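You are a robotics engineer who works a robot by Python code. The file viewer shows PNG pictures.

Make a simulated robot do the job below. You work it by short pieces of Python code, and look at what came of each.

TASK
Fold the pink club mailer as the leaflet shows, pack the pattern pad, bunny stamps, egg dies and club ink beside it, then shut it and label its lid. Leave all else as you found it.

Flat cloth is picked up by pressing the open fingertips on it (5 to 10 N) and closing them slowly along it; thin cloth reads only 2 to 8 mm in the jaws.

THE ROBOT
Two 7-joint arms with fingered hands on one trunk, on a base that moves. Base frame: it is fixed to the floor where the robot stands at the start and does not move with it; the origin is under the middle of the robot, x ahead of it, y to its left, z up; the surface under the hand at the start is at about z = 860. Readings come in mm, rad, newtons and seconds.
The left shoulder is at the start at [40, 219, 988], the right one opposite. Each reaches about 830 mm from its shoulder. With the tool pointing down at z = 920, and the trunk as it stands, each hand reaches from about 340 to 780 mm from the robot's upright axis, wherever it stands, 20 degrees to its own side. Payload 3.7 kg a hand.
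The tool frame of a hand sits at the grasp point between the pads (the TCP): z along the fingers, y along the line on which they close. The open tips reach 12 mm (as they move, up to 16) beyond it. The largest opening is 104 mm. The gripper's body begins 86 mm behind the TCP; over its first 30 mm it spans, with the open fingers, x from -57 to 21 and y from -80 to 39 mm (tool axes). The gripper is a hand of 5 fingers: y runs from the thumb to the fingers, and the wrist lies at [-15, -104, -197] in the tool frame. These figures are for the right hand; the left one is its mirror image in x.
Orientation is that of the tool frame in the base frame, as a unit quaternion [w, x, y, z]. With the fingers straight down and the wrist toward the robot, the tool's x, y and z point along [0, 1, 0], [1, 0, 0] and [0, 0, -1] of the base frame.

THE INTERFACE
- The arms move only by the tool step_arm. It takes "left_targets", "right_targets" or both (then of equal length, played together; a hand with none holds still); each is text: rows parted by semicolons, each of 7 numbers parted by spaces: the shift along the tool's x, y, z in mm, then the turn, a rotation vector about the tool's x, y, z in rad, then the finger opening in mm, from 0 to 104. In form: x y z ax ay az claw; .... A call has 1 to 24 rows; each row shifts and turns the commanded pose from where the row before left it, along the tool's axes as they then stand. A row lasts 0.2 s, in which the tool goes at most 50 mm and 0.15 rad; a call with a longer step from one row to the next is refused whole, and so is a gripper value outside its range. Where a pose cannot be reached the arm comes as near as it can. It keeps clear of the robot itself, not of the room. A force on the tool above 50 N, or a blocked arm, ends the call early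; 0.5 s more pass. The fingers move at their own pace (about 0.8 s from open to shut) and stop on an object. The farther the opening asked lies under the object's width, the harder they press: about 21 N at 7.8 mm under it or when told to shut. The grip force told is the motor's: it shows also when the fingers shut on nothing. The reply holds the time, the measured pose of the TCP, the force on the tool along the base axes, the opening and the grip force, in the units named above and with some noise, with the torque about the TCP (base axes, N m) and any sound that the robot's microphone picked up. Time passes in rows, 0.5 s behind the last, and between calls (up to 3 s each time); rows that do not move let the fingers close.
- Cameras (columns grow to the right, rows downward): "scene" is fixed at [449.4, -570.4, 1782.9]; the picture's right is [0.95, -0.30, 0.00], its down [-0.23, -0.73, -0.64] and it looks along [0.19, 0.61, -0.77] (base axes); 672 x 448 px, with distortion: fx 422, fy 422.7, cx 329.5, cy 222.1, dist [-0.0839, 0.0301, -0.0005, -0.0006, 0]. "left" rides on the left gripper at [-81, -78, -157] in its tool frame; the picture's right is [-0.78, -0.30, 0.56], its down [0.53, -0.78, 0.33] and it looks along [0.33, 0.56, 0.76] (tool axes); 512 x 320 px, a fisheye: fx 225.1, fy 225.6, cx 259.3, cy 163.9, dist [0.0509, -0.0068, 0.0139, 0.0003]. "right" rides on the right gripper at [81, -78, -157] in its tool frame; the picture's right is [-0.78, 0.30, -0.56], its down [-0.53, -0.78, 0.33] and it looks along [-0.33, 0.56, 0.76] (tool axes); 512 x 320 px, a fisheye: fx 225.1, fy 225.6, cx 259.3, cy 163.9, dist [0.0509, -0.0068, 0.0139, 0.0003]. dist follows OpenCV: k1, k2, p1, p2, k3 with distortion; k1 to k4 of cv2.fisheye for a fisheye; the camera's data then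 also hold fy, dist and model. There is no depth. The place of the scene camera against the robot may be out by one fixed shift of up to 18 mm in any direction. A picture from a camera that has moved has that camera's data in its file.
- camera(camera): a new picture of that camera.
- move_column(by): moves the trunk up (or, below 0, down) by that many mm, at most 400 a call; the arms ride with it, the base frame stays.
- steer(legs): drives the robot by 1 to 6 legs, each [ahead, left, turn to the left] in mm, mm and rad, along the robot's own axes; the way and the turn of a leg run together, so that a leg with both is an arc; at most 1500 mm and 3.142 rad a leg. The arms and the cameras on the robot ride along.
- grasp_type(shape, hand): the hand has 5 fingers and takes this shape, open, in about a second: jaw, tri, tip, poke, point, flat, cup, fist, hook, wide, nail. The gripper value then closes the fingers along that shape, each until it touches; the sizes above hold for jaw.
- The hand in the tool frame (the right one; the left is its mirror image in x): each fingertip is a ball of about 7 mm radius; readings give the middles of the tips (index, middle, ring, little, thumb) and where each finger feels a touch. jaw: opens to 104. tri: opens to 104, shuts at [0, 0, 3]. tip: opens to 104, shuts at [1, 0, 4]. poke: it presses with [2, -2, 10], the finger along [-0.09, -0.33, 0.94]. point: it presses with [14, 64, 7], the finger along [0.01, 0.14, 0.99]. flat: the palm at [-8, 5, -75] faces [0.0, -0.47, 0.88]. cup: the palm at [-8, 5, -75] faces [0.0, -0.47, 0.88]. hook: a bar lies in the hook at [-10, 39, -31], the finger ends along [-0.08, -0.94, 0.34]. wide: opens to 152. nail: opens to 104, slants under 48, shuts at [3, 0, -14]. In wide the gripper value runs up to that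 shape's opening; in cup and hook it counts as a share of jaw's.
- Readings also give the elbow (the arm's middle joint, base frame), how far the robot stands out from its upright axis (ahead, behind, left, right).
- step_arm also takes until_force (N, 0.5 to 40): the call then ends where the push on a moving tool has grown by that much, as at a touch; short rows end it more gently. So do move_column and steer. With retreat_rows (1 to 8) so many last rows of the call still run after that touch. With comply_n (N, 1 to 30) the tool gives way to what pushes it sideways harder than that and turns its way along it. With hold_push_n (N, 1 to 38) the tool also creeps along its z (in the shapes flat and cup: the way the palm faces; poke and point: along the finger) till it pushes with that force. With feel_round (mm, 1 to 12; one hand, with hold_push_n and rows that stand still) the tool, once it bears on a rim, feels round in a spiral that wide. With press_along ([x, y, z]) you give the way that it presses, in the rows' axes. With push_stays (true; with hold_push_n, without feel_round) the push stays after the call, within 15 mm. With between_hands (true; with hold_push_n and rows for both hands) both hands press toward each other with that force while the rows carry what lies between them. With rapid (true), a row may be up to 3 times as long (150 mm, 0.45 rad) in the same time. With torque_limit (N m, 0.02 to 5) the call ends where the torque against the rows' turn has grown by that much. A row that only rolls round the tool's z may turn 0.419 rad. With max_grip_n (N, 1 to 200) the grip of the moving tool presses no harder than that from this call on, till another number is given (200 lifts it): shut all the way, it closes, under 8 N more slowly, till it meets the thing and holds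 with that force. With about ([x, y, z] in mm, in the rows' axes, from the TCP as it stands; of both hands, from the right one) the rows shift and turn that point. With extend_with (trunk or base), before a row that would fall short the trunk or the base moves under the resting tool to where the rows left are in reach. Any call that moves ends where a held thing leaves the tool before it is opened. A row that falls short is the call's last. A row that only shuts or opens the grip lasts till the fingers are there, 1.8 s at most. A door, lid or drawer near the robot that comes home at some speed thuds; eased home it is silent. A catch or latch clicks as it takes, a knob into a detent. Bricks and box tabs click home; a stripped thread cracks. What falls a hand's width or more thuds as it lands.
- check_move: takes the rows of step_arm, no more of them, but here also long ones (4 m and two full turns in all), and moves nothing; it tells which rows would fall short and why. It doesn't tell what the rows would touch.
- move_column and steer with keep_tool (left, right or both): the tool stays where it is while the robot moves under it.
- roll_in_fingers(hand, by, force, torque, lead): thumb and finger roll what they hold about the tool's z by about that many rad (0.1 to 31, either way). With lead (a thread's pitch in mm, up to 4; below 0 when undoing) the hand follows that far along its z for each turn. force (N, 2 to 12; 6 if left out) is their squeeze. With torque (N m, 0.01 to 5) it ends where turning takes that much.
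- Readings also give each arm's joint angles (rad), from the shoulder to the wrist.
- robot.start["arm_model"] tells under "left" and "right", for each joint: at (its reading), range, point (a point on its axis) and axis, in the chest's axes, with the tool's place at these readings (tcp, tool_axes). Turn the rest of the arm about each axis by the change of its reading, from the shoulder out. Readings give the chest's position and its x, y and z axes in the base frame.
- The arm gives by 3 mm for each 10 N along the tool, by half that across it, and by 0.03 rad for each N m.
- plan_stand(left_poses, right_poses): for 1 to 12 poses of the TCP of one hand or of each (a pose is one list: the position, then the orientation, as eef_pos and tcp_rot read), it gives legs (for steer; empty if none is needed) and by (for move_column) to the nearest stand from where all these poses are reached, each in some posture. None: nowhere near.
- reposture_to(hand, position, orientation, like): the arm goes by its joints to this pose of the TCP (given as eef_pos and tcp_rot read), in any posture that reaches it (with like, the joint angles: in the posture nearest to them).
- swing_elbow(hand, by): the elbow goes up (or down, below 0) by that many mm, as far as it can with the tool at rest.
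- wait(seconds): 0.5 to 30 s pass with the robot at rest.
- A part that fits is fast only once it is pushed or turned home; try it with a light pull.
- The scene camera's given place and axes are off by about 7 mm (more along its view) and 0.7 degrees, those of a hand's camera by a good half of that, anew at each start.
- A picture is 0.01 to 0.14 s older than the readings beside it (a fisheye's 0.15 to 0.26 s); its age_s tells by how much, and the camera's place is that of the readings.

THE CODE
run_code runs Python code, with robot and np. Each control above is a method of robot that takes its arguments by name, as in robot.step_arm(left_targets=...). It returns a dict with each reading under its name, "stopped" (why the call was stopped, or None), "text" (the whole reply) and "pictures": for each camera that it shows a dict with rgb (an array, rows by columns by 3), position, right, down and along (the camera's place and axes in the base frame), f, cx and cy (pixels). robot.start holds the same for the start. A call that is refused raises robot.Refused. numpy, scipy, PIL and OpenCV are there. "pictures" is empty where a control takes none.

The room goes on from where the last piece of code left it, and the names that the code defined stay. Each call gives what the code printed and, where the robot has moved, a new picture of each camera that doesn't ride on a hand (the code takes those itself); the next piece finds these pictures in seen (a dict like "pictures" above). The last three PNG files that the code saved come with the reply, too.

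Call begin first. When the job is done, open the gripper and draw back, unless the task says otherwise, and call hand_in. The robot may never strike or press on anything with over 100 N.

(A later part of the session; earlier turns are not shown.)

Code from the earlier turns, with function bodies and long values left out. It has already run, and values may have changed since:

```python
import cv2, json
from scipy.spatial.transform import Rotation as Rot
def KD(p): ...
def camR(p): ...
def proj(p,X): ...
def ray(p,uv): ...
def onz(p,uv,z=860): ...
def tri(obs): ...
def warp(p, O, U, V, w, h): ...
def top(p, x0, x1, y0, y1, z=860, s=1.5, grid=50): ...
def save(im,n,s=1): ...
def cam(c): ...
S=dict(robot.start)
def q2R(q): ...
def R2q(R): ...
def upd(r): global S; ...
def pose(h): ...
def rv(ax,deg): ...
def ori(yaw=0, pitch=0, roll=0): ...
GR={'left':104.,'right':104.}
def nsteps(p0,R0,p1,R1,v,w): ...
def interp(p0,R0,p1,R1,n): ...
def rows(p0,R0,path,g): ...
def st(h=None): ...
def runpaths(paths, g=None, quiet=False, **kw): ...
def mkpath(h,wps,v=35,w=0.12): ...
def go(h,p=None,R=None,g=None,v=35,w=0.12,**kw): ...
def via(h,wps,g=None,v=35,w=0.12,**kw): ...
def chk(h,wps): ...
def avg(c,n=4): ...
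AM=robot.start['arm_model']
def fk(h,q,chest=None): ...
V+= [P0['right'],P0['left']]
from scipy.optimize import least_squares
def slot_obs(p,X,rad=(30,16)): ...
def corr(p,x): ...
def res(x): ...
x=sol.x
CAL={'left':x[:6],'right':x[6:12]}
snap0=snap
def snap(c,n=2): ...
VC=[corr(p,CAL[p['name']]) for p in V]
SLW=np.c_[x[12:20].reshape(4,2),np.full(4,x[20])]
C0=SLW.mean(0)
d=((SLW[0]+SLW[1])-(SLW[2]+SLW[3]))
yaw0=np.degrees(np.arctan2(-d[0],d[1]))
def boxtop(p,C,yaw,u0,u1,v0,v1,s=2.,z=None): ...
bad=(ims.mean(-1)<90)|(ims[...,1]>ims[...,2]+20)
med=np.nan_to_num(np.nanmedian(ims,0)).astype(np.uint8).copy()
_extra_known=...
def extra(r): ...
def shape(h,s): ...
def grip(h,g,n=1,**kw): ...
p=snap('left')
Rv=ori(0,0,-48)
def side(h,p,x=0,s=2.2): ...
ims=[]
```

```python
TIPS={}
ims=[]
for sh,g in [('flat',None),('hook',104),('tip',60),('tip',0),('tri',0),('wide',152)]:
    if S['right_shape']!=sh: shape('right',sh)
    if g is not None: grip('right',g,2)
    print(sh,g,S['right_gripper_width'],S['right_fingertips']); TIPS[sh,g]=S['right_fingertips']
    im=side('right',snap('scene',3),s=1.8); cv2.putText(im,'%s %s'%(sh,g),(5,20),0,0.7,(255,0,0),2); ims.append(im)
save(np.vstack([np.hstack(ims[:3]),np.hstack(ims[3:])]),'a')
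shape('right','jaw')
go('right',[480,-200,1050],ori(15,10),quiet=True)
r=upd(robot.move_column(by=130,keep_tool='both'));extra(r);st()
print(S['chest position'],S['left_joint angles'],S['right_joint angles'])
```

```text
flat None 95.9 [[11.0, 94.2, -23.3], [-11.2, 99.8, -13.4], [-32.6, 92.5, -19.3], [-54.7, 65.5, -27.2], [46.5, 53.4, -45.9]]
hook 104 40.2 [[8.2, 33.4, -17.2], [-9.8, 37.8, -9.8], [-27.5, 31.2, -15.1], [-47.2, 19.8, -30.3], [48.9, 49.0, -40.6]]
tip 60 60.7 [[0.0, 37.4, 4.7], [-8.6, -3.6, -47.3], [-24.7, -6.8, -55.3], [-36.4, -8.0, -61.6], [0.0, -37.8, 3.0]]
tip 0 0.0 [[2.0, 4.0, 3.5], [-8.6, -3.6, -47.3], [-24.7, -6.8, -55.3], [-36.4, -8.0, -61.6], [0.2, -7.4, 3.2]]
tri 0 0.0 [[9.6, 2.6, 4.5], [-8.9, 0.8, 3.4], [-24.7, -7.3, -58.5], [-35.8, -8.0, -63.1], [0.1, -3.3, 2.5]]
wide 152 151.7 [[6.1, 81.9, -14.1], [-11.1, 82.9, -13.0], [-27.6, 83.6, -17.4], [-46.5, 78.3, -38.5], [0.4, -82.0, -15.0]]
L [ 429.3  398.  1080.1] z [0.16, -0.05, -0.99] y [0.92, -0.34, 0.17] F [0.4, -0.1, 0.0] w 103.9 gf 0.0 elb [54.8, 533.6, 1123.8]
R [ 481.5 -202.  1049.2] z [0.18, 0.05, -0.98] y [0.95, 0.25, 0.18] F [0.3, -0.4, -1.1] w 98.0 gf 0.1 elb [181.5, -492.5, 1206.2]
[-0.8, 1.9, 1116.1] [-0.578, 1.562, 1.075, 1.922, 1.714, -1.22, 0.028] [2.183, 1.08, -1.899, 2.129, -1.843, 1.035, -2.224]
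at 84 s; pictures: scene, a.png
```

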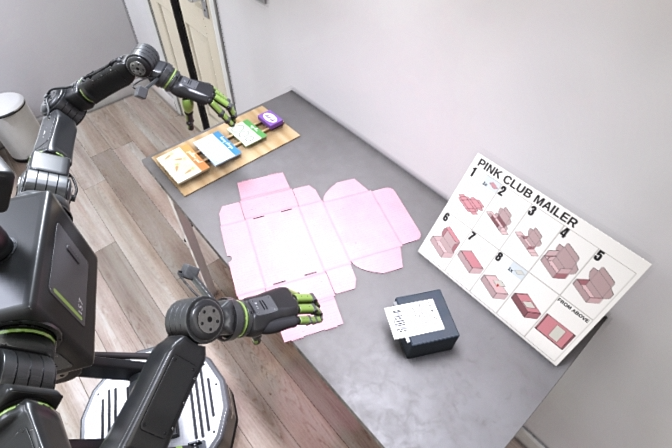

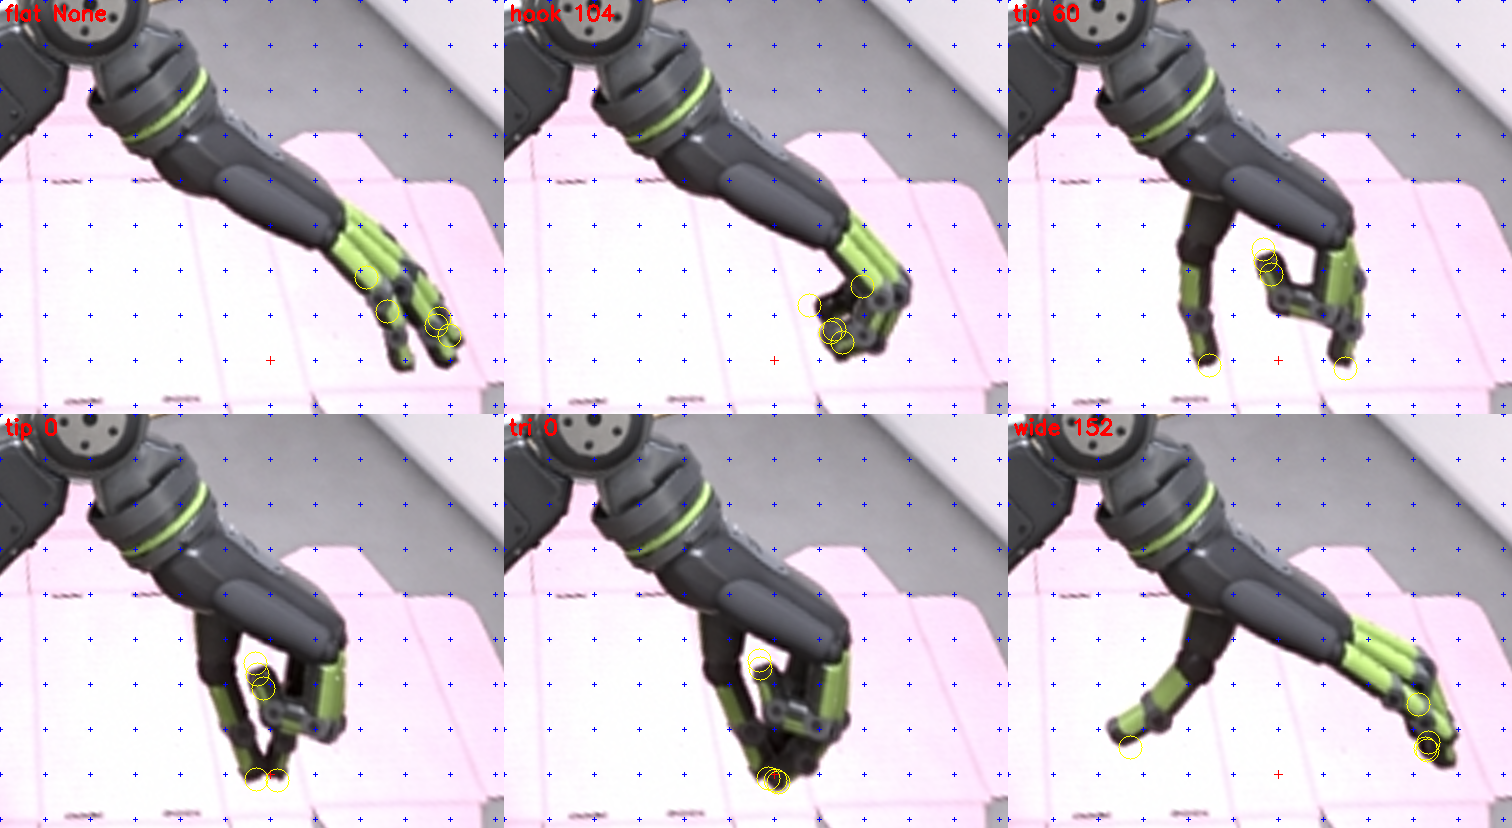

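```python
def tips(h):
    p,R=pose(h); return p+np.array(S[h+'_fingertips'])@R.T
def touch(h,d,f=3,step=2.5,**kw):
    p,R=pose(h); d=np.array(d,float); n=int(np.ceil(np.linalg.norm(d)/step))
    return runpaths({h:interp(p,R,p+d,R,n)},until_force=f,**kw)
def wait(s=0.5): return upd(robot.wait(seconds=s))
grip('left',10,2)
go('left',[660,380,900],ori(-20,0))
r=touch('left',[0,0,-35]); wait(); st('left'); print(tips('left')); print(r['text'])
go('left',[660,380,920],quiet=True)
go('left',[570,190,900],ori(-40,0))
r=touch('left',[0,0,-35]); wait(); st('left'); print(tips('left'))
```

```text
L [660.6 380.2 899.3] z [0.0, 0.0, -1.0] y [0.94, -0.35, 0.0] F [-0.6, 0.2, -0.5] w 9.9 gf 0.1 elb [288.1, 395.2, 1192.6]
  >> stopped in row 14 (left hand): the force on the tool changed by as much as was asked; the commanded pose now lies on the row's line, as far along as the tool got
  STOPPED stopped in row 14 (left hand): the force on the tool changed by as much as was asked; the commanded pose now lies on the row's line, as far along as the tool got
L [657.6 378.6 873.1] z [0.01, 0.02, -1.0] y [0.94, -0.33, 0.01] F [-0.4, 0.3, 0.7] w 9.9 gf 0.0 elb [290.6, 397.7, 1190.7]
L [657.6 378.4 873.1] z [0.01, 0.02, -1.0] y [0.94, -0.33, 0.01] F [0.3, -0.1, 1.5] w 8.6 gf 0.2 elb [290.6, 397.7, 1190.7]
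[[667.2 368.8 869.3]
 [671.8 384.5 870. ]
 [678.9 399.4 873.9]
 [686.  413.3 886.3]
 [646.1 382.5 870.3]]
t: 93.5
left_eef_pos: [657.6, 378.6, 873.1]
left_tcp_rot: [-0.004, 0.815, 0.579, 0.01]
left_contact_force: [-0.4, 0.3, 0.7]
left_moment: [0.03, 0.0, 0.0]
left_gripper_width: 9.9
left_grasp_force: 0.0
left_shape: jaw
left_fingertips: [[-6.0, 12.2, 3.7], [10.4, 11.4, 3.4], [26.8, 13.2, -0.2], [42.6, 15.4, -12.2], [-0.5, -13.1, 2.6]]
left_touch: [[-10.0, 12.5, 11.3], -, -, -, [-4.8, -15.7, 11.8]]
left_joint angles: [-1.175, 2.527, 0.419, 0.976, 2.878, -0.529, -0.714]
left_elbow: [290.6, 397.7, 1190.7]
right_eef_pos: [483.4, -203.1, 1049.4]
right_tcp_rot: [0.054, 0.608, 0.789, 0.073]
right_contact_force: [-0.6, 0.5, 0.8]
right_moment: [0.02, 0.02, 0.0]
right_gripper_width: 98.0
right_grasp_force: 0.0
right_shape: jaw
right_fingertips: [[6.6, 59.7, 3.1], [-10.9, 58.6, 4.5], [-27.5, 59.7, -0.5], [-42.3, 54.2, -18.1], [0.0, -60.4, 0.9]]
right_joint angles: [2.265, 1.063, -1.951, 2.114, -1.789, 1.026, -2.239]
right_elbow: [175.4, -489.6, 1206.6]
left joints allow a turn about the tool's z of: [0.0, -0.175]
trunk travel left (down, up): [-340.0, 132.0]
robot x, y, heading: [7.0, 1.5, 0.003]
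stands out: [713.0, 379.0, 477.0, 559.0]
chest position: [2.2, 0.3, 1102.3]
chest axes: [[1.0, 0.0, -0.002], [0.0, 1.0, -0.0001], [0.002, 0.0001, 1.0]]
stopped in row 14 (left hand): the force on the tool changed by as much as was asked; the commanded pose now lies on the row's line, as far along as the tool got
L [571.3 188.5 899. ] z [0.0, -0.0, -1.0] y [0.77, -0.64, 0.0] F [0.0, 0.5, 0.2] w 9.4 gf 0.1 elb [272.4, 393.6, 1235.6]
  >> stopped in row 13 (left hand): the force on the tool changed by as much as was asked; the commanded pose now lies on the row's line, as far along as the tool got
  STOPPED stopped in row 13 (left hand): the force on the tool changed by as much as was asked; the commanded pose now lies on the row's line, as far along as the tool got
L [572.3 188.4 874.9] z [0.0, -0.0, -1.0] y [0.77, -0.64, 0.0] F [-0.5, 0.1, 0.7] w 9.0 gf 0.0 elb [281.2, 395.7, 1224.0]
L [572.2 188.5 874.9] z [0.0, -0.0, -1.0] y [0.77, -0.64, 0.0] F [0.4, 0.5, 1.5] w 9.2 gf 0.0 elb [281.2, 395.7, 1224.0]
[[577.7 176.1 871.2]
 [587.6 189.1 871.5]
 [599.5 200.5 875.1]
 [611.4 211.2 887.1]
 [561.6 197.2 872.1]]
at 101 s; pictures: scene
```

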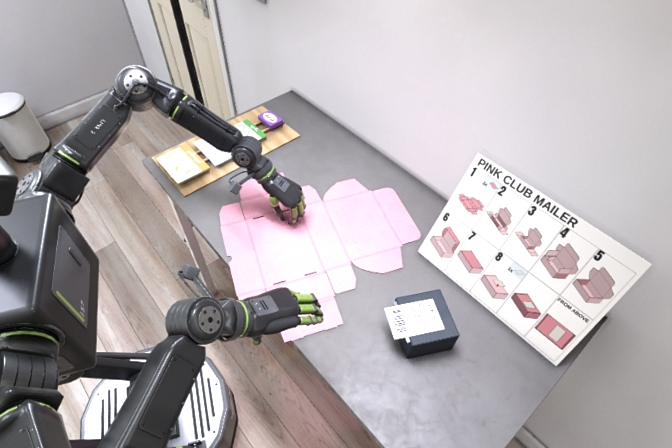

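```python
ZT=861.5
go('left',[560,260,1000],ori(-30,0))
def lims(h): return np.array(AM[h]['range'])
def ik(h,p,R,q0,wm=0.02,chest=None,iters=60):
    L=lims(h);mid=L.mean(1);half=(L[:,1]-L[:,0])/2;q=np.array(q0,float)
    for it in range(iters):
        pp,RR,pts,axs=fk(h,q,chest)
        e=np.r_[(p-pp)/300,Rot.from_matrix(R@RR.T).as_rotvec()]
        J=np.vstack([np.cross(axs,pp-pts).T/300,axs.T])
        Ji=J.T@np.linalg.inv(J@J.T+1e-3*np.eye(6))
        g=-((q-mid)/half)**3/half
        dq=Ji@e+(np.eye(7)-Ji@J)@g*(0.5 if it<iters-10 else 0)
        dq*=min(1,0.3/max(1e-9,abs(dq).max()))
        q=np.clip(q+dq,L[:,0],L[:,1])
    return q,np.linalg.norm(e[:3])*300,np.linalg.norm(e[3:]),np.minimum(q-L[:,0],L[:,1]-q).min(),pts[3]
QN=np.array([0.9,0.7,-0.6,1.6,1.2,-1.0,0.3])
for h,sg in (('left',1),('right',-1)):
    for pos,o in [([560,260,1000],(-30,0,0)),([550,150,875],(-40,0,0)),([420,20,880],(20,45,0)),([700,100,950],(0,-15,0)),([560,-100,880],(80,30,0))]:
        if h=='left' and o[0]>0: o=(-o[0],o[1],o[2]); pos=[pos[0],234-pos[1],pos[2]]
        if h=='right' and o[0]<0: o=(-o[0],o[1],o[2]); pos=[pos[0],234-pos[1],pos[2]]
        q,e1,e2,m,el=ik(h,np.array(pos,float),ori(*o),QN)
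        print(h,pos,o,q.round(2).tolist(),round(e1,1),round(e2,3),round(m,2),el)
```

```text
L [ 557.2  260.8 1000.4] z [0.0, 0.0, -1.0] y [0.87, -0.5, 0.0] F [-0.1, 0.9, 0.3] w 9.2 gf 0.0 elb [210.2, 431.3, 1281.5]
left [560, 260, 1000] (-30, 0, 0) [1.42, 0.95, -1.1, 1.59, 1.44, -1.28, 0.08] 0.0 0.0 0.73 [ 238.8  465.4 1098.7]
left [550, 150, 875] (-40, 0, 0) [1.14, 0.76, -1.11, 1.66, 1.21, -1.11, 0.11] 0.0 0.0 0.85 [ 264.9  423.3 1026.4]
left [420, 214, 880] (-20, 45, 0) [-0.4, 0.85, -0.04, 2.38, 0.01, -0.38, 0.74] 0.0 0.0 0.14 [-23.3 455.7 918.4]
left [700, 100, 950] (0, -15, 0) [1.64, -0.15, -1.01, 0.03, 0.95, -1.28, 0.19] 10.5 0.011 0.0 [ 357.7  190.8 1127. ]
left [560, 334, 880] (-80, 30, 0) [1.06, 0.66, -0.42, 0.54, 1.84, -1.76, -1.63] 0.0 0.0 0.25 [ 273.3  405.1 1009.8]
right [560, -26, 1000] (30, 0, 0) [1.6, 0.44, -1.35, 1.56, 1.23, -1.27, 0.61] 0.0 0.0 0.74 [ 335.7 -339.3 1129.1]
right [550, 84, 875] (40, 0, 0) [1.32, 0.17, -1.36, 1.38, 0.99, -1.11, 0.53] 0.0 0.0 0.57 [ 348.3 -255.7 1044.5]
right [420, 20, 880] (20, 45, 0) [0.2, 0.33, -0.97, 2.27, -0.61, -1.02, 0.85] 0.0 0.0 0.25 [ 112.9 -308.1  820.8]
right [700, 100, 950] (0, -15, 0) [1.61, -0.4, -1.05, 0.07, 0.81, -1.27, 0.54] 78.6 0.087 0.0 [ 340.9 -116.  1115.7]
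right [560, -100, 880] (80, 30, 0) [0.85, 0.51, -0.6, 1.24, 1.82, -1.23, -1.14] 0.0 0.0 0.78 [ 264.1 -366.3  944.3]
at 102 s; pictures: scene
```

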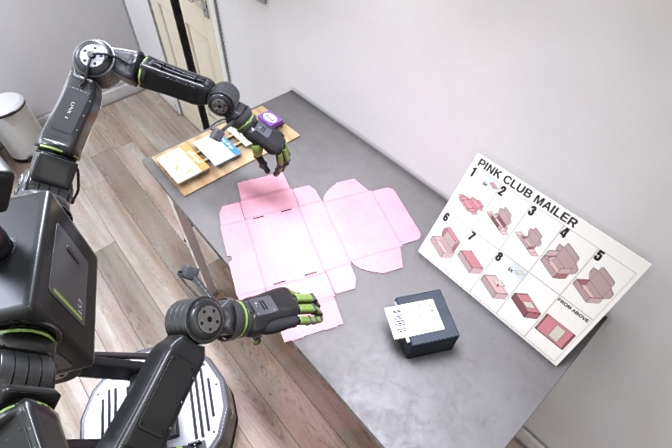

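```python
def repost(h,p,R,q0=QN):
    q=ik(h,np.array(p,float),R,q0)[0]
    r=upd(robot.reposture_to(hand=h,position=[float(a) for a in p],orientation=R2q(R),like=[float(a) for a in q])); extra(r); st(h); print(S[h+'_joint angles'],r['stopped'])
go('left',[500,330,1130],ori(-20,10),quiet=True)
repost('left',[500,330,1130],ori(-20,10))
go('right',[480,-200,1130],ori(15,10),quiet=True)
repost('right',[480,-200,1130],ori(15,10))
ps=snap('scene',3)
print(onz(ps,[(213,295)],0),onz(ps,[(234,420),(195,352),(90,400)],250))
print(onz(ps,[(144,159),(292,91),(607,318),(380,446),(290,340)],ZT))
```

```text
L [ 500.6  331.  1129. ] z [0.16, -0.06, -0.98] y [0.93, -0.34, 0.18] F [-1.3, -0.2, -1.0] w 9.2 gf 0.0 elb [169.2, 507.4, 1132.1]
[1.529, 1.196, -0.883, 1.765, 1.51, -1.403, 0.211] None
R [ 480.6 -199.1 1129.1] z [0.17, 0.05, -0.98] y [0.95, 0.26, 0.17] F [-0.2, 0.3, 0.0] w 98.0 gf 0.1 elb [224.2, -476.7, 1168.3]
[1.772, 1.0, -1.157, 2.011, 1.356, -1.449, 0.756] None
[[221.6 584.2   0. ]] [[ 253.1  -96.6  250. ]
 [ 152.5  192.6  250. ]
 [-236.6  117.7  250. ]]
[[ 177.4  610.3  861.5]
 [ 742.8  842.2  861.5]
 [1242.4 -335.5  861.5]
 [ 602.3 -423.   861.5]
 [ 487.  -147.1  861.5]]
at 115 s; pictures: scene
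```

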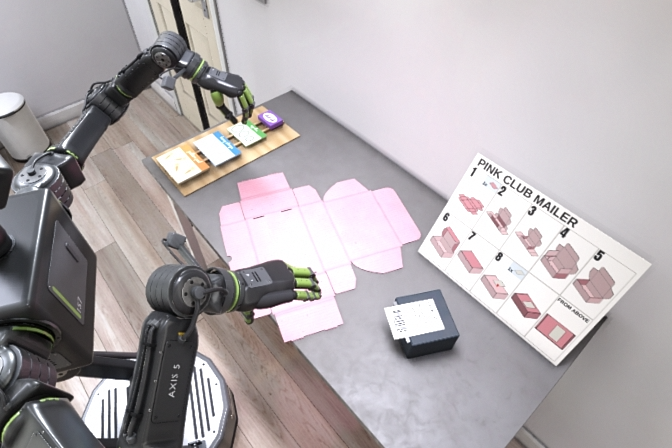

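```python
r=upd(robot.steer(legs=[[0,110,0]]));extra(r);print(S['robot x, y, heading'],S['chest position'])
BOX={'C':np.array([C0[0],C0[1],ZT]),'yaw':yaw0}
def B(u,v,w=0): return BOX['C']+rv('z',BOX['yaw'])@np.array([u,v,w],float)
def toB(X): return (np.array(X)-BOX['C'])@rv('z',BOX['yaw'])
SLB=np.array([[41,114.65,0.3],[-41,114.65,0.3],[41,-114.65,0.3],[-41,-114.65,0.3]])
def slots(p):
    out=[]
    for k in range(4):
        o=slot_obs(p,B(*SLB[k]))
        out.append(None if o is None else toB(onz(p,o,ZT+0.3)[0])-SLB[k])
    return out
go('right',[480,0,1020],ori(0,0));wait()
p=snap('right');print(slots(p))
go('left',[480,260,1020],ori(0,0));wait()
p=snap('left');print(slots(p))
```

```text
[2.5, 107.6, 0.001] [1.7, 111.9, 1122.2]
R [ 478.1   -1.8 1021.3] z [-0.0, 0.0, -1.0] y [1.0, 0.0, -0.0] F [-0.4, -1.0, -0.1] w 98.0 gf 0.0 elb [298.2, -296.9, 1151.7]
[array([-0.7, -0.7, -0. ]), array([-0.7, -0.5, -0. ]), array([-0. , -0.2, -0. ]), array([-0.6, -0.5, -0. ])]
L [ 479.9  260.6 1019.7] z [0.0, 0.0, -1.0] y [1.0, 0.0, 0.0] F [-0.4, 0.6, -0.7] w 9.2 gf 0.0 elb [280.6, 534.1, 1114.8]
[array([ 0.6, -0.2, -0. ]), array([-0.3, -0. , -0. ]), array([ 0.2, -1.1, -0. ]), array([-1.1, -1.3, -0. ])]
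at 121 s; pictures: scene
```

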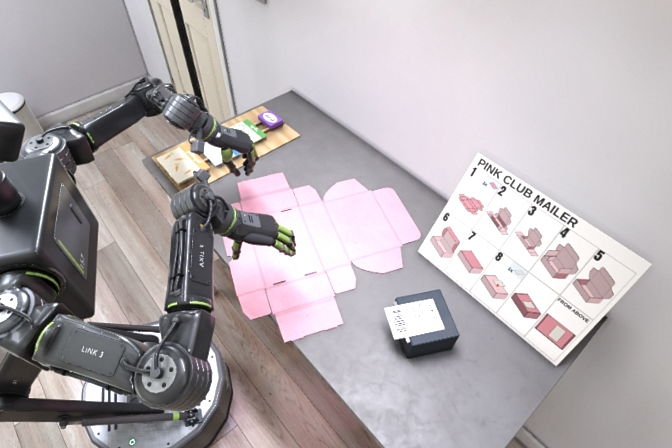

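```python
def mirror(P): return [(u,-v) for u,v in P]
earB=[(80,117.5),(80,188),(83,191),(131,191),(143,166),(147.5,117.5)]
earF=[(-u,v) for u,v in earB]
wing=[(152,109.5),(154,122),(168,143),(190,160),(215,173),(271,173),(293,109.5)]
outer=[(-78,119.5),(-78,194),(78,194),(78,119.5)]
strip=[(-74.5,194),(-74.5,200),(74.5,200),(74.5,194)]
inner=[(-74.5,200),(-72,271.5),(72,271.5),(74.5,200)]
# name:(parent, hinge point(u,v), outward dir(u,v), polygon)
PAN={'base':(None,None,None,[(-77,-119.5),(-77,119.5),(77,119.5),(77,-119.5)]),
'F':('base',(-77,0),(-1,0),[(-77,-117.5),(-150.5,-117.5),(-150.5,117.5),(-77,117.5)]),
'B':('base',(77,0),(1,0),[(77,-117.5),(150.5,-117.5),(150.5,117.5),(77,117.5)]),
'FL':('F',(0,117.5),(0,1),earF),'FR':('F',(0,-117.5),(0,-1),mirror(earF)),
'BL':('B',(0,117.5),(0,1),earB),'BR':('B',(0,-117.5),(0,-1),mirror(earB)),
'lid':('B',(150.5,0),(1,0),[(150.5,-109.5),(299.5,-109.5),(299.5,109.5),(150.5,109.5)]),
'tuck':('lid',(299.5,0),(1,0),[(299.5,-105),(347,-105),(361,-99),(367,-85),(367,85),(361,99),(347,105),(299.5,105)]),
'WL':('lid',(0,109.5),(0,1),wing),'WR':('lid',(0,-109.5),(0,-1),mirror(wing)),
'OL':('base',(0,119.5),(0,1),outer),'OR':('base',(0,-119.5),(0,-1),mirror(outer)),
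'SL':('OL',(0,194),(0,1),strip),'SR':('OR',(0,-194),(0,-1),mirror(strip)),
'IL':('SL',(0,200),(0,1),inner),'IR':('SR',(0,-200),(0,-1),mirror(inner))}
ANG={k:0. for k in PAN}
def ptf(A,k):
    par,hp,d,_=PAN[k]
    if par is None: return np.eye(3),np.zeros(3)
    R0,t0=ptf(A,par); hp=np.array([*hp,1.0]); R=rv(np.cross([*d,0],[0,0,1]),A.get(k,0))
    return R0@R,R0@(hp-R@hp)+t0
def ppt(A,k,u,v,w=1.):
    R,t=ptf(A,k); return B(*(R@np.array([u,v,w])+t))
def ppoly(A,k): return np.array([ppt(A,k,u,v) for u,v in PAN[k][3]])
def densify(P,n=8): return np.vstack([P[i]+(P[(i+1)%len(P)]-P[i])*t for i in range(len(P)) for t in np.arange(n)/n])
def overlay(p,A=None,s=2,crop=None,only=None,hands=False):
    A=ANG if A is None else A
    x0,y0,x1,y1=crop or (0,0,p['rgb'].shape[1],p['rgb'].shape[0])
    im=cv2.resize(p['rgb'][y0:y1,x0:x1],None,fx=s,fy=s,interpolation=cv2.INTER_CUBIC)
    for k in (only if only is not None else PAN):
        uv=(proj(p,densify(ppoly(A,k)))-[x0,y0]+0.5)*s-0.5
        cv2.polylines(im,[np.round(uv*16).astype(np.int32)],True,(0,90,255),1,cv2.LINE_AA,4)
    return im
def pinkness(rgb):
    r=rgb.astype(float); return (r[...,0]-r[...,1])
# scene calibration by edge search along outline normals
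ps=snap('scene',5)
go('right',[480,-250,1100],ori(10,10),quiet=True)
go('left',[400,480,1100],ori(0,10),quiet=True)
ps=snap('scene',6)
save(overlay(ps,s=4,crop=(200,150,450,360)),'a')
```

```text
at 126 s; pictures: scene, a.png
```

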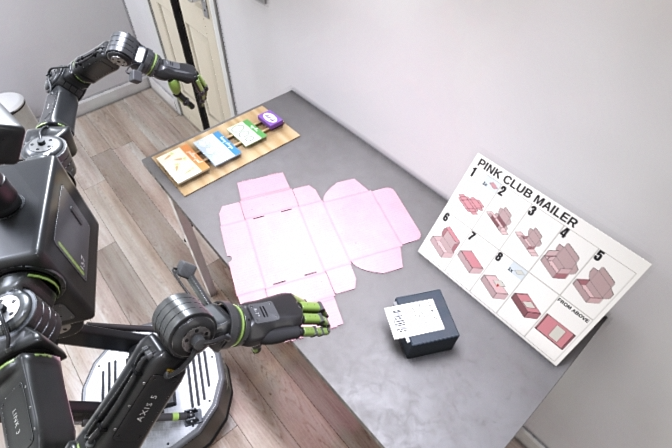

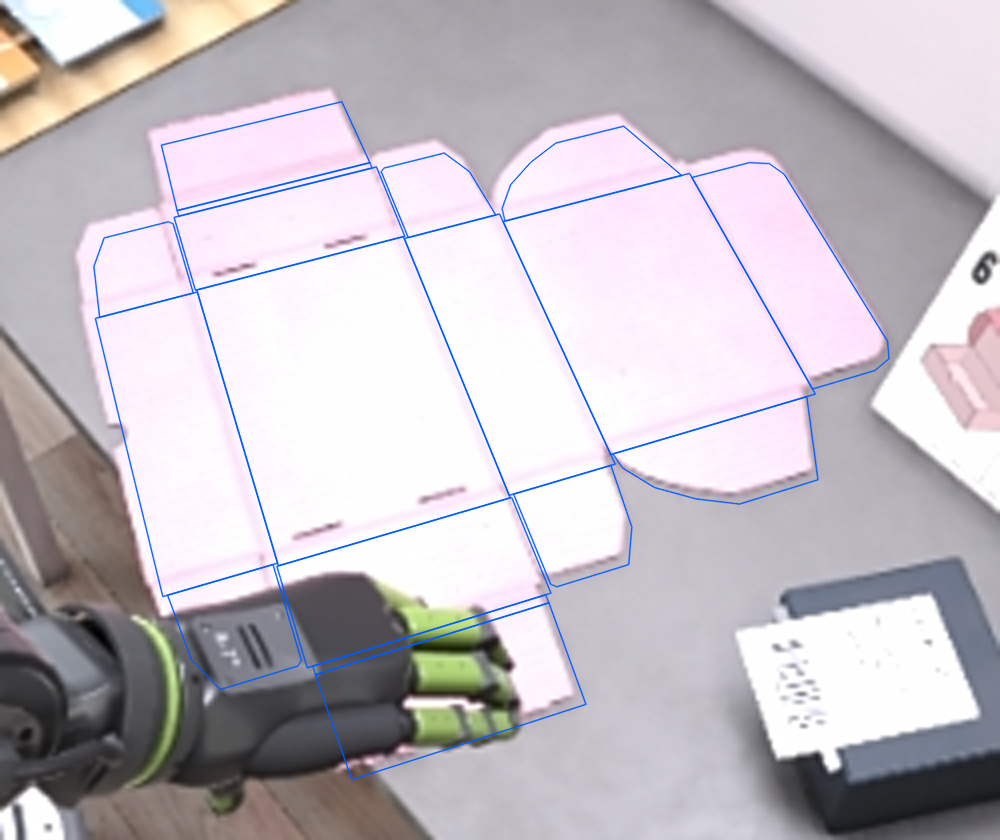

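```python
pts=[((345,241),(41,114.65)),((235,269),(-41,114.65)),((442,495),(41,-114.65)),((318,530),(-41,-114.65)),((331,89),(72,271.5)),((149,131),(-72,271.5)),((616,115),(271,173)),((811,470),(271,-173)),((622,515),(131,-191)),((574,694),(72,-271.5))]
uv=np.array([a for a,b in pts])/4-0.375+[200,150];XX=np.array([B(*b,1) for a,b in pts])
f=lambda x: np.r_[(proj(corr(ps,x),XX)-uv).ravel()/0.4,x[:3]/10,x[3:]/0.01]
s_=least_squares(f,np.zeros(6));print(s_.x[:3],np.degrees(s_.x[3:]),np.std(s_.fun[:-6])*0.4)
CAL['scene']=s_.x
def tipgo(t,R,off): return np.array(t,float)-R@np.array(off,float)
THUMB=np.array([0,-59.5,1.5])
def arcF(a,r=62,off=8,v=-95):
    a=np.radians(a); return B(-77-r*np.cos(a)-off*np.sin(a),v,1+r*np.sin(a)-off*np.cos(a))
Rf=ori(25,45)
wp=[(tipgo(B(-185,-100,20),Rf,THUMB),Rf),(tipgo(B(-175,-100,-14),Rf,THUMB),Rf),(tipgo(B(-146,-100,-14),Rf,THUMB),Rf)]+[(tipgo(arcF(a),Rf,THUMB),Rf) for a in (30,60,90,120)]
for w in wp: print(w[0])
chk('right',wp)
```

```text
[ 7.4 26.3  8.3] [ 0.7 -0.   0.3] 1.9343713901916584
[397.7  29.  924.6]
[407.7  29.3 890.6]
[436.7  30.1 890.6]
[447.9  35.5 929.7]
[467.6  36.1 955.3]
[497.5  37.  967.6]
[529.6  37.9 963.3]
right hand would fall short: row 1, 2, 3 (row 1: joint 4 at its end (1 is at the shoulder); short by 144.0 mm and 0.279 rad; another posture of the arm reaches the last pose; with extend_with the robot looks for a place from which the rows are in reach)
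right fingertips at the last pose, as now bent (base frame): [[567.0, 59.0, 1001.0], [575.0, 44.0, 1000.0], [580.0, 27.0, 1003.0], [571.0, 8.0, 1013.0], [492.0, 17.0, 918.0]]
at 126 s; pictures: scene
```

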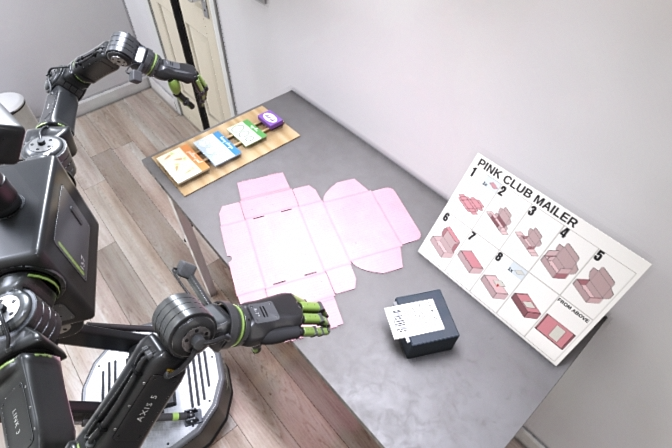

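```python
print((s_.fun[:-6]*0.4).reshape(-1,2))
grip('right',50,2);print(S['right_fingertips'])
THUMB=np.array(S['right_fingertips'][4])
def ikpath(h,wp,q0=None):
    q=np.array(S[h+'_joint angles']) if q0 is None else q0
    for p,R in wp:
        q,e1,e2,m,el=ik(h,np.array(p,float),R,q); print(np.array(p),q.round(2).tolist(),'err',round(e1,1),round(e2,3),'m',round(m,2),el)
for o in [(15,35),(35,35),(50,35)]:
    Rf=ori(*o)
    wp=[(tipgo(B(-175,-100,100),Rf,THUMB),Rf),(tipgo(B(-175,-100,-14),Rf,THUMB),Rf),(tipgo(B(-146,-100,-14),Rf,THUMB),Rf)]+[(tipgo(arcF(a),Rf,THUMB),Rf) for a in (60,120)]
    ikpath('right',wp); chk('right',wp)
```

```text
[[ 0.3 -0.5]
 [ 0.1 -0.4]
 [ 0.4 -1.3]
 [ 0.3 -1. ]
 [-0.1  0.1]
 [ 0.1  0.5]
 [-0.6 -0.7]
 [-0.2 -2.3]
 [-0.7  7.7]
 [ 0.5 -2.2]]
[[6.2, 31.2, 4.2], [-10.9, 32.5, 4.4], [-27.6, 33.6, 0.6], [-42.1, 34.5, -11.6], [0.3, -32.9, 2.8]]
[395.1  18.2 982.7] [0.86, 0.77, -1.06, 2.51, 0.07, -1.61, 1.14] err 64.9 0.176 m 0.0 [ 228.6 -320.8  967.7]
[395.1  18.2 868.7] [0.14, 0.65, -0.82, 2.5, -0.36, -1.16, 0.89] err 0.0 0.0 m 0.01 [  90.1 -293.6  860.7]
[424.1  19.1 868.7] [0.16, 0.59, -0.74, 2.42, -0.27, -1.11, 0.81] err 0.0 0.0 m 0.09 [  98.8 -277.8  852. ]
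[455.   25.  933.4] [0.46, 0.56, -0.74, 2.43, -0.05, -1.32, 0.78] err 0.0 0.0 m 0.08 [ 175.1 -269.9  876. ]
[517.   26.9 941.4] [0.65, 0.58, -0.8, 2.22, 0.06, -1.22, 0.84] err 0.0 0.0 m 0.29 [ 217.1 -274.7  908.5]
right hand would fall short: row 1, 2, 3, 4 (row 1: joint 4 at its end (1 is at the shoulder); short by 120.0 mm and 0.175 rad; another posture of the arm reaches the last pose; with extend_with the robot looks for a place from which the rows are in reach)
right fingertips at the last pose, as now bent (base frame): [[542.0, 40.0, 955.0], [546.0, 23.0, 955.0], [549.0, 8.0, 959.0], [548.0, -8.0, 970.0], [491.0, 20.0, 918.0]]
[391.5  26.2 982.7] [0.86, 1.06, -0.98, 2.51, 0.37, -0.99, 1.01] err 45.8 0.102 m 0.0 [ 176.8 -380.7 1013.9]
[391.5  26.2 868.7] [0.31, 0.96, -0.87, 2.45, -0.02, -0.74, 0.9] err 0.0 0.0 m 0.07 [ 111.8 -362.9  934.7]
[420.5  27.1 868.7] [0.33, 0.89, -0.81, 2.36, 0.11, -0.71, 0.78] err 0.0 0.0 m 0.15 [ 121.6 -349.8  921.7]
[451.4  33.  933.4] [0.59, 0.85, -0.8, 2.36, 0.37, -0.87, 0.72] err 0.0 0.0 m 0.15 [ 173.2 -342.5  942.2]
[513.4  34.9 941.4] [0.73, 0.78, -0.83, 2.14, 0.5, -0.8, 0.61] err 0.0 0.0 m 0.37 [ 208.1 -325.5  950.9]
right hand would fall short: row 1, 2 (row 1: joint 4 at its end (1 is at the shoulder); short by 86.0 mm and 0.175 rad; another posture of the arm reaches the last pose; with extend_with the robot looks for a place from which the rows are in reach)
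right fingertips at the last pose, as now bent (base frame): [[532.0, 56.0, 955.0], [542.0, 42.0, 955.0], [550.0, 28.0, 958.0], [554.0, 13.0, 969.0], [491.0, 20.0, 918.0]]
[387.1  31.2 982.7] [0.9, 1.16, -0.98, 2.49, 0.75, -0.61, 0.66] err 0.0 0.0 m 0.02 [ 157.5 -397.2 1037.1]
[387.1  31.2 868.7] [0.43, 1.07, -0.92, 2.35, 0.42, -0.41, 0.57] err 0.0 0.0 m 0.17 [ 121.  -383.   970.6]
[416.1  32.  868.7] [0.48, 1.01, -0.9, 2.26, 0.59, -0.41, 0.41] err 0.0 0.0 m 0.26 [ 135.8 -373.   961.6]
[447.   38.  933.4] [0.69, 0.97, -0.86, 2.24, 0.84, -0.57, 0.34] err 0.0 0.0 m 0.27 [ 173.7 -364.9  976.9]
[509.   39.8 941.4] [0.81, 0.85, -0.88, 2.02, 1.05, -0.58, 0.12] err 0.0 0.0 m 0.5 [ 209.6 -341.   974.6]
every row is in reach
right fingertips at the last pose, as now bent (base frame): [[521.0, 65.0, 955.0], [534.0, 54.0, 955.0], [546.0, 43.0, 959.0], [554.0, 29.0, 970.0], [491.0, 20.0, 918.0]]
at 129 s; pictures: scene
```

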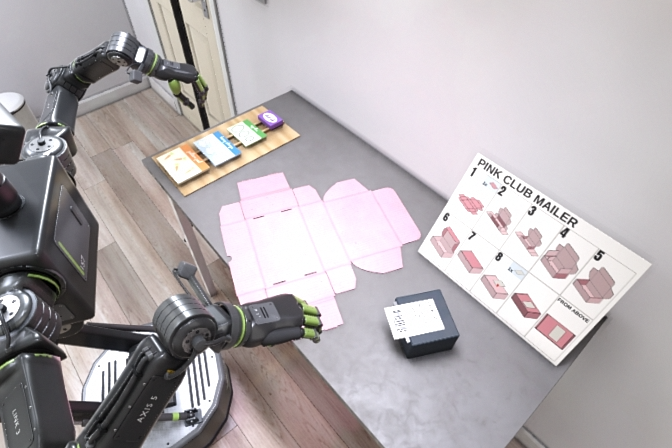

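```python
keep=[i for i in range(10) if i!=8];uv=uv[keep];XX=XX[keep]
s_=least_squares(f,np.zeros(6));print(s_.x[:3],np.degrees(s_.x[3:]),np.std(s_.fun[:-6])*0.4)
CAL['scene']=s_.x
r=upd(robot.steer(legs=[[-80,0,0]]));extra(r);print(S['robot x, y, heading'])
grip('left',30,1)
Rh=ori(-60,0)
go('left',B(5,50,120),Rh,quiet=True)
go('left',B(5,50,24),Rh)
touch('left',[0,0,-16],f=3)
def press(h,f,n=5,**kw):
    r=upd(robot.step_arm(**{h+'_targets':'; '.join(['0 0 0 0 0 0 %.1f'%GR[h]]*n)},hold_push_n=f,**kw));extra(r);st(h);return r
press('left',9,push_stays=True)
Rf=ori(30,35)
via('right',[(tipgo(B(-190,-110,120),Rf,THUMB),Rf),(tipgo(B(-180,-100,-14),Rf,THUMB),Rf)])
print(toB(tips('right')))
save(overlay(snap('right')),'a');save(overlay(snap('left')),'b')
```

```text
[ 2.  10.9 10.7] [ 0.1  0.2 -0.3] 0.1657838874587613
[-83.1, 113.7, -0.002]
L [544.1 167.9 883.1] z [0.0, 0.0, -1.0] y [0.5, -0.86, -0.0] F [-0.4, -0.3, 0.5] w 28.0 gf 0.1 elb [254.8, 421.8, 1040.4]
  >> stopped in row 6 (left hand): the force on the tool changed by as much as was asked; the commanded pose now lies on the row's line, as far along as the tool got
  STOPPED stopped in row 6 (left hand): the force on the tool changed by as much as was asked; the commanded pose now lies on the row's line, as far along as the tool got
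L [546.2 167.6 874.2] z [0.0, 0.0, -1.0] y [0.5, -0.87, 0.0] F [-0.4, -0.2, 0.1] w 29.6 gf 0.0 elb [256.4, 415.2, 1037.2]
L [546.1 167.7 874. ] z [0.0, -0.0, -1.0] y [0.5, -0.86, 0.0] F [-0.7, -0.1, 9.0] w 31.1 gf 0.0 elb [256.4, 415.2, 1037.2]
R [386.1  25.  869.9] z [0.5, 0.28, -0.82] y [0.71, 0.4, 0.57] F [-0.7, -0.3, -0.1] w 50.1 gf 0.0 elb [112.4, -359.6, 990.2]
[[-137.2  -68.9   22.9]
 [-128.2  -83.5   23.4]
 [-121.5  -98.8   27.2]
 [-120.3 -114.6   37.7]
 [-181.6  -99.   -12.8]]
at 142 s; pictures: scene, a.png, b.png
```

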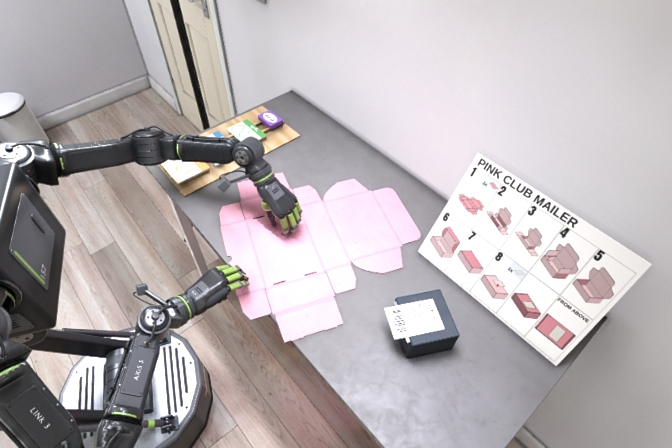

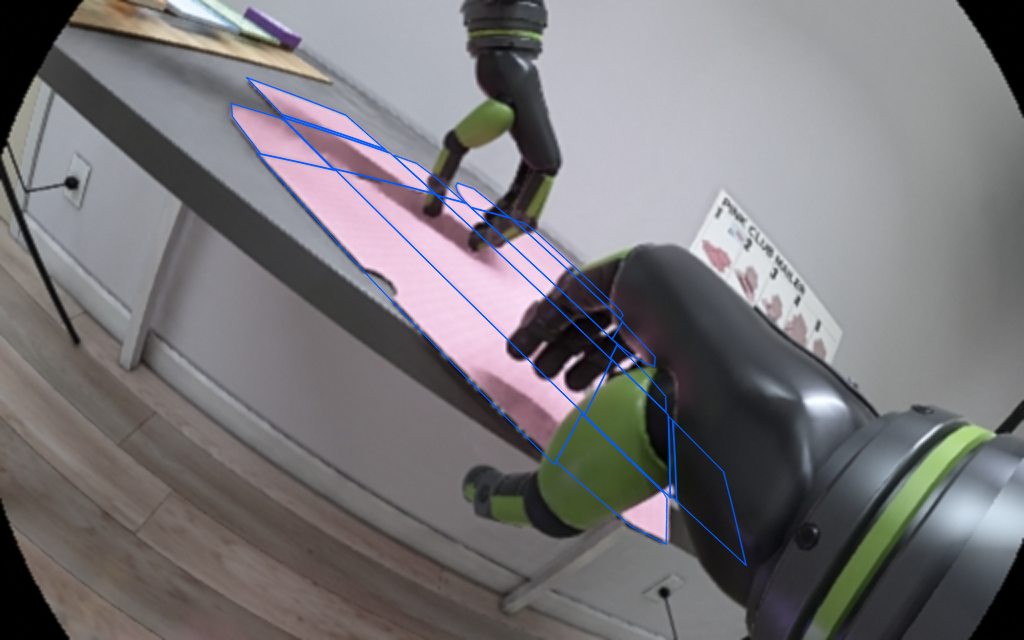

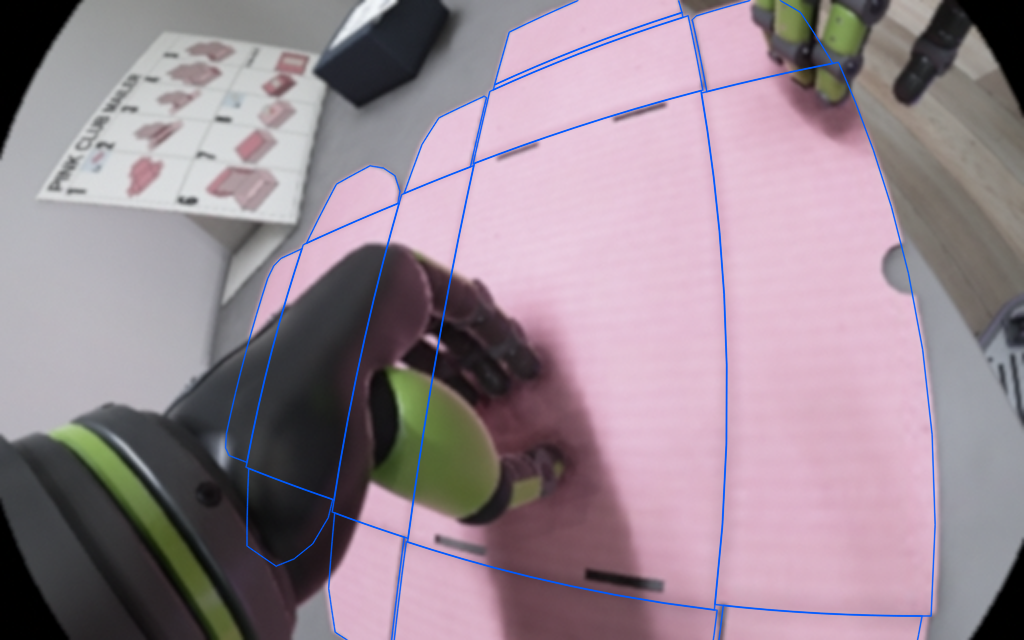

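```python
THUMB=np.array(S['right_fingertips'][4])
def tw(t,R,off=None): return (tipgo(t,R,THUMB if off is None else off),R)
via('right',[tw(B(-143,-100,-15),Rf)],v=10)
for angs in ([0,10],[20,30],[45,60]):
    via('right',[tw(arcF(a,65 if a<20 else 62),Rf) for a in angs],v=8); wait(); st()
ANG['F']=60
save(overlay(snap('right')),'a');save(overlay(snap('left')),'b')
```

```text
R [425.3  24.8 868.2] z [0.49, 0.29, -0.82] y [0.71, 0.41, 0.57] F [-1.2, 0.7, -0.6] w 51.3 gf 0.0 elb [125.0, -346.5, 992.7]
R [426.2  30.9 885.9] z [0.5, 0.29, -0.82] y [0.71, 0.41, 0.58] F [-2.2, -1.7, -3.1] w 51.1 gf 0.0 elb [132.3, -348.4, 996.7]
L [545.  168.3 876.1] z [0.0, -0.0, -1.0] y [0.5, -0.86, 0.0] F [0.5, 0.4, 8.7] w 30.1 gf 0.0 elb [254.3, 417.7, 1035.8]
R [426.1  30.9 885.9] z [0.5, 0.29, -0.82] y [0.71, 0.41, 0.58] F [-2.1, -1.9, -3.4] w 50.6 gf 0.1 elb [132.3, -348.4, 996.7]
R [432.3  31.3 906.9] z [0.5, 0.28, -0.82] y [0.71, 0.41, 0.57] F [-2.9, -1.3, -3.2] w 50.8 gf 0.1 elb [142.5, -345.0, 1015.5]
L [545.7 167.3 877. ] z [0.01, -0.0, -1.0] y [0.5, -0.86, 0.01] F [0.7, -0.3, 9.6] w 29.9 gf 3.0 elb [253.9, 418.7, 1036.7]
R [431.8  31.5 907.1] z [0.5, 0.28, -0.82] y [0.71, 0.41, 0.57] F [-1.8, -1.8, -3.7] w 50.5 gf 0.1 elb [142.5, -345.0, 1015.5]
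R [452.2  29.5 932.6] z [0.49, 0.29, -0.82] y [0.71, 0.41, 0.57] F [-3.2, -1.6, -4.5] w 50.9 gf 0.0 elb [155.6, -342.3, 1033.5]
L [546.9 167.8 879.3] z [0.01, -0.0, -1.0] y [0.51, -0.86, 0.01] F [3.7, -1.0, 9.0] w 28.5 gf 1.1 elb [250.7, 418.2, 1037.5]
R [452.2  29.5 932.6] z [0.49, 0.29, -0.82] y [0.71, 0.41, 0.58] F [-1.8, -1.2, -3.8] w 50.7 gf 0.2 elb [155.6, -342.3, 1033.5]
at 149 s; pictures: scene, a.png, b.png
```

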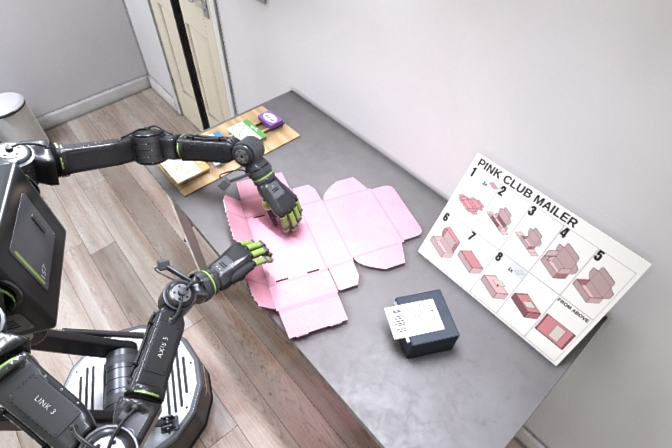

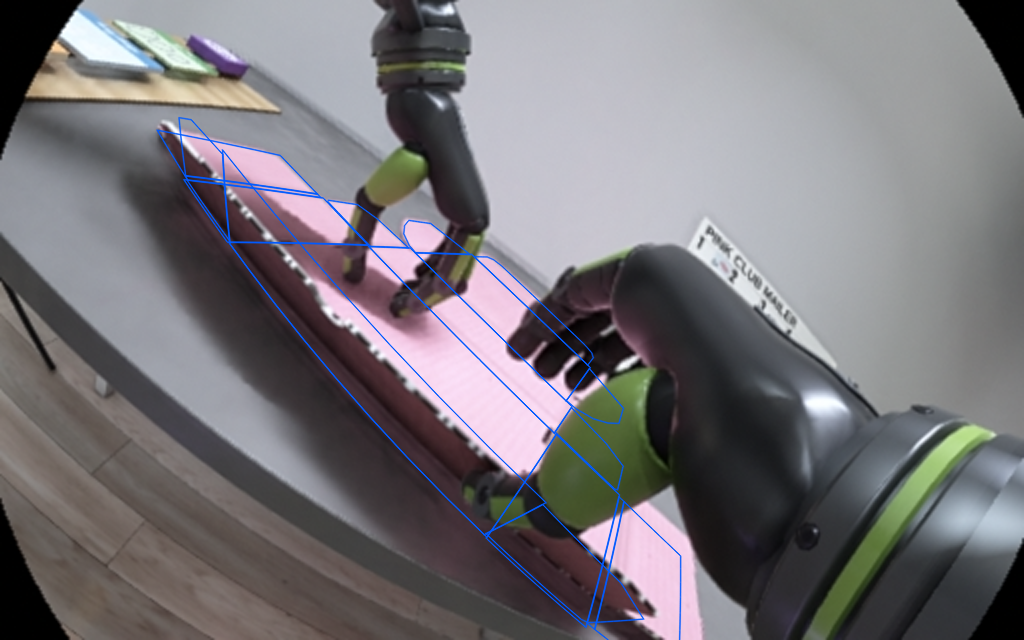

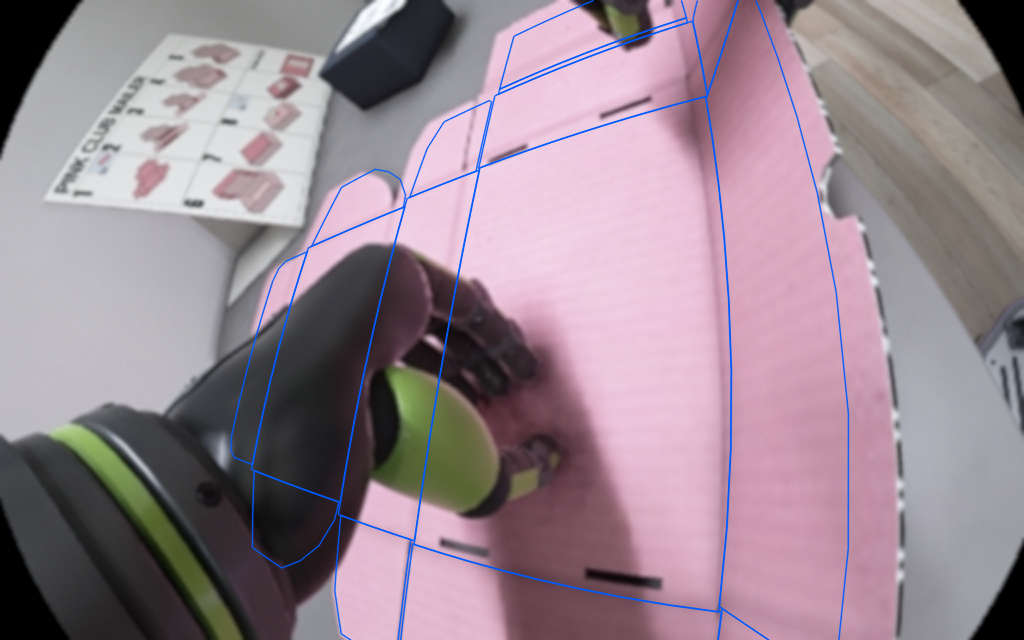

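```python
via('right',[tw(arcF(a,64),Rf) for a in (45,30,15,0)]+[tw(B(-180,-100,-8),Rf)],v=8); wait(); st()
pr=snap('right');pl=snap('left');ps=snap('scene')
print(slots(pl))
ANG['F']=15
save(overlay(pr),'a');save(overlay(pl),'b')
```

```text
R [390.4  24.9 877.8] z [0.49, 0.28, -0.82] y [0.71, 0.41, 0.57] F [0.6, -0.9, 0.5] w 50.5 gf 0.1 elb [117.1, -357.2, 994.8]
L [546.4 168.9 874.1] z [0.0, -0.0, -1.0] y [0.5, -0.86, 0.0] F [0.9, -0.5, 7.9] w 30.2 gf 0.6 elb [253.5, 414.2, 1034.1]
R [390.7  24.8 877.6] z [0.49, 0.28, -0.82] y [0.71, 0.41, 0.57] F [-0.2, 0.4, 0.0] w 50.5 gf 0.0 elb [114.9, -354.4, 993.9]
[None, array([ 2.9,  1.2, -0. ]), array([ 0.9,  2.4, -0. ]), array([ 1. ,  2.2, -0. ])]
at 153 s; pictures: scene, a.png, b.png
```

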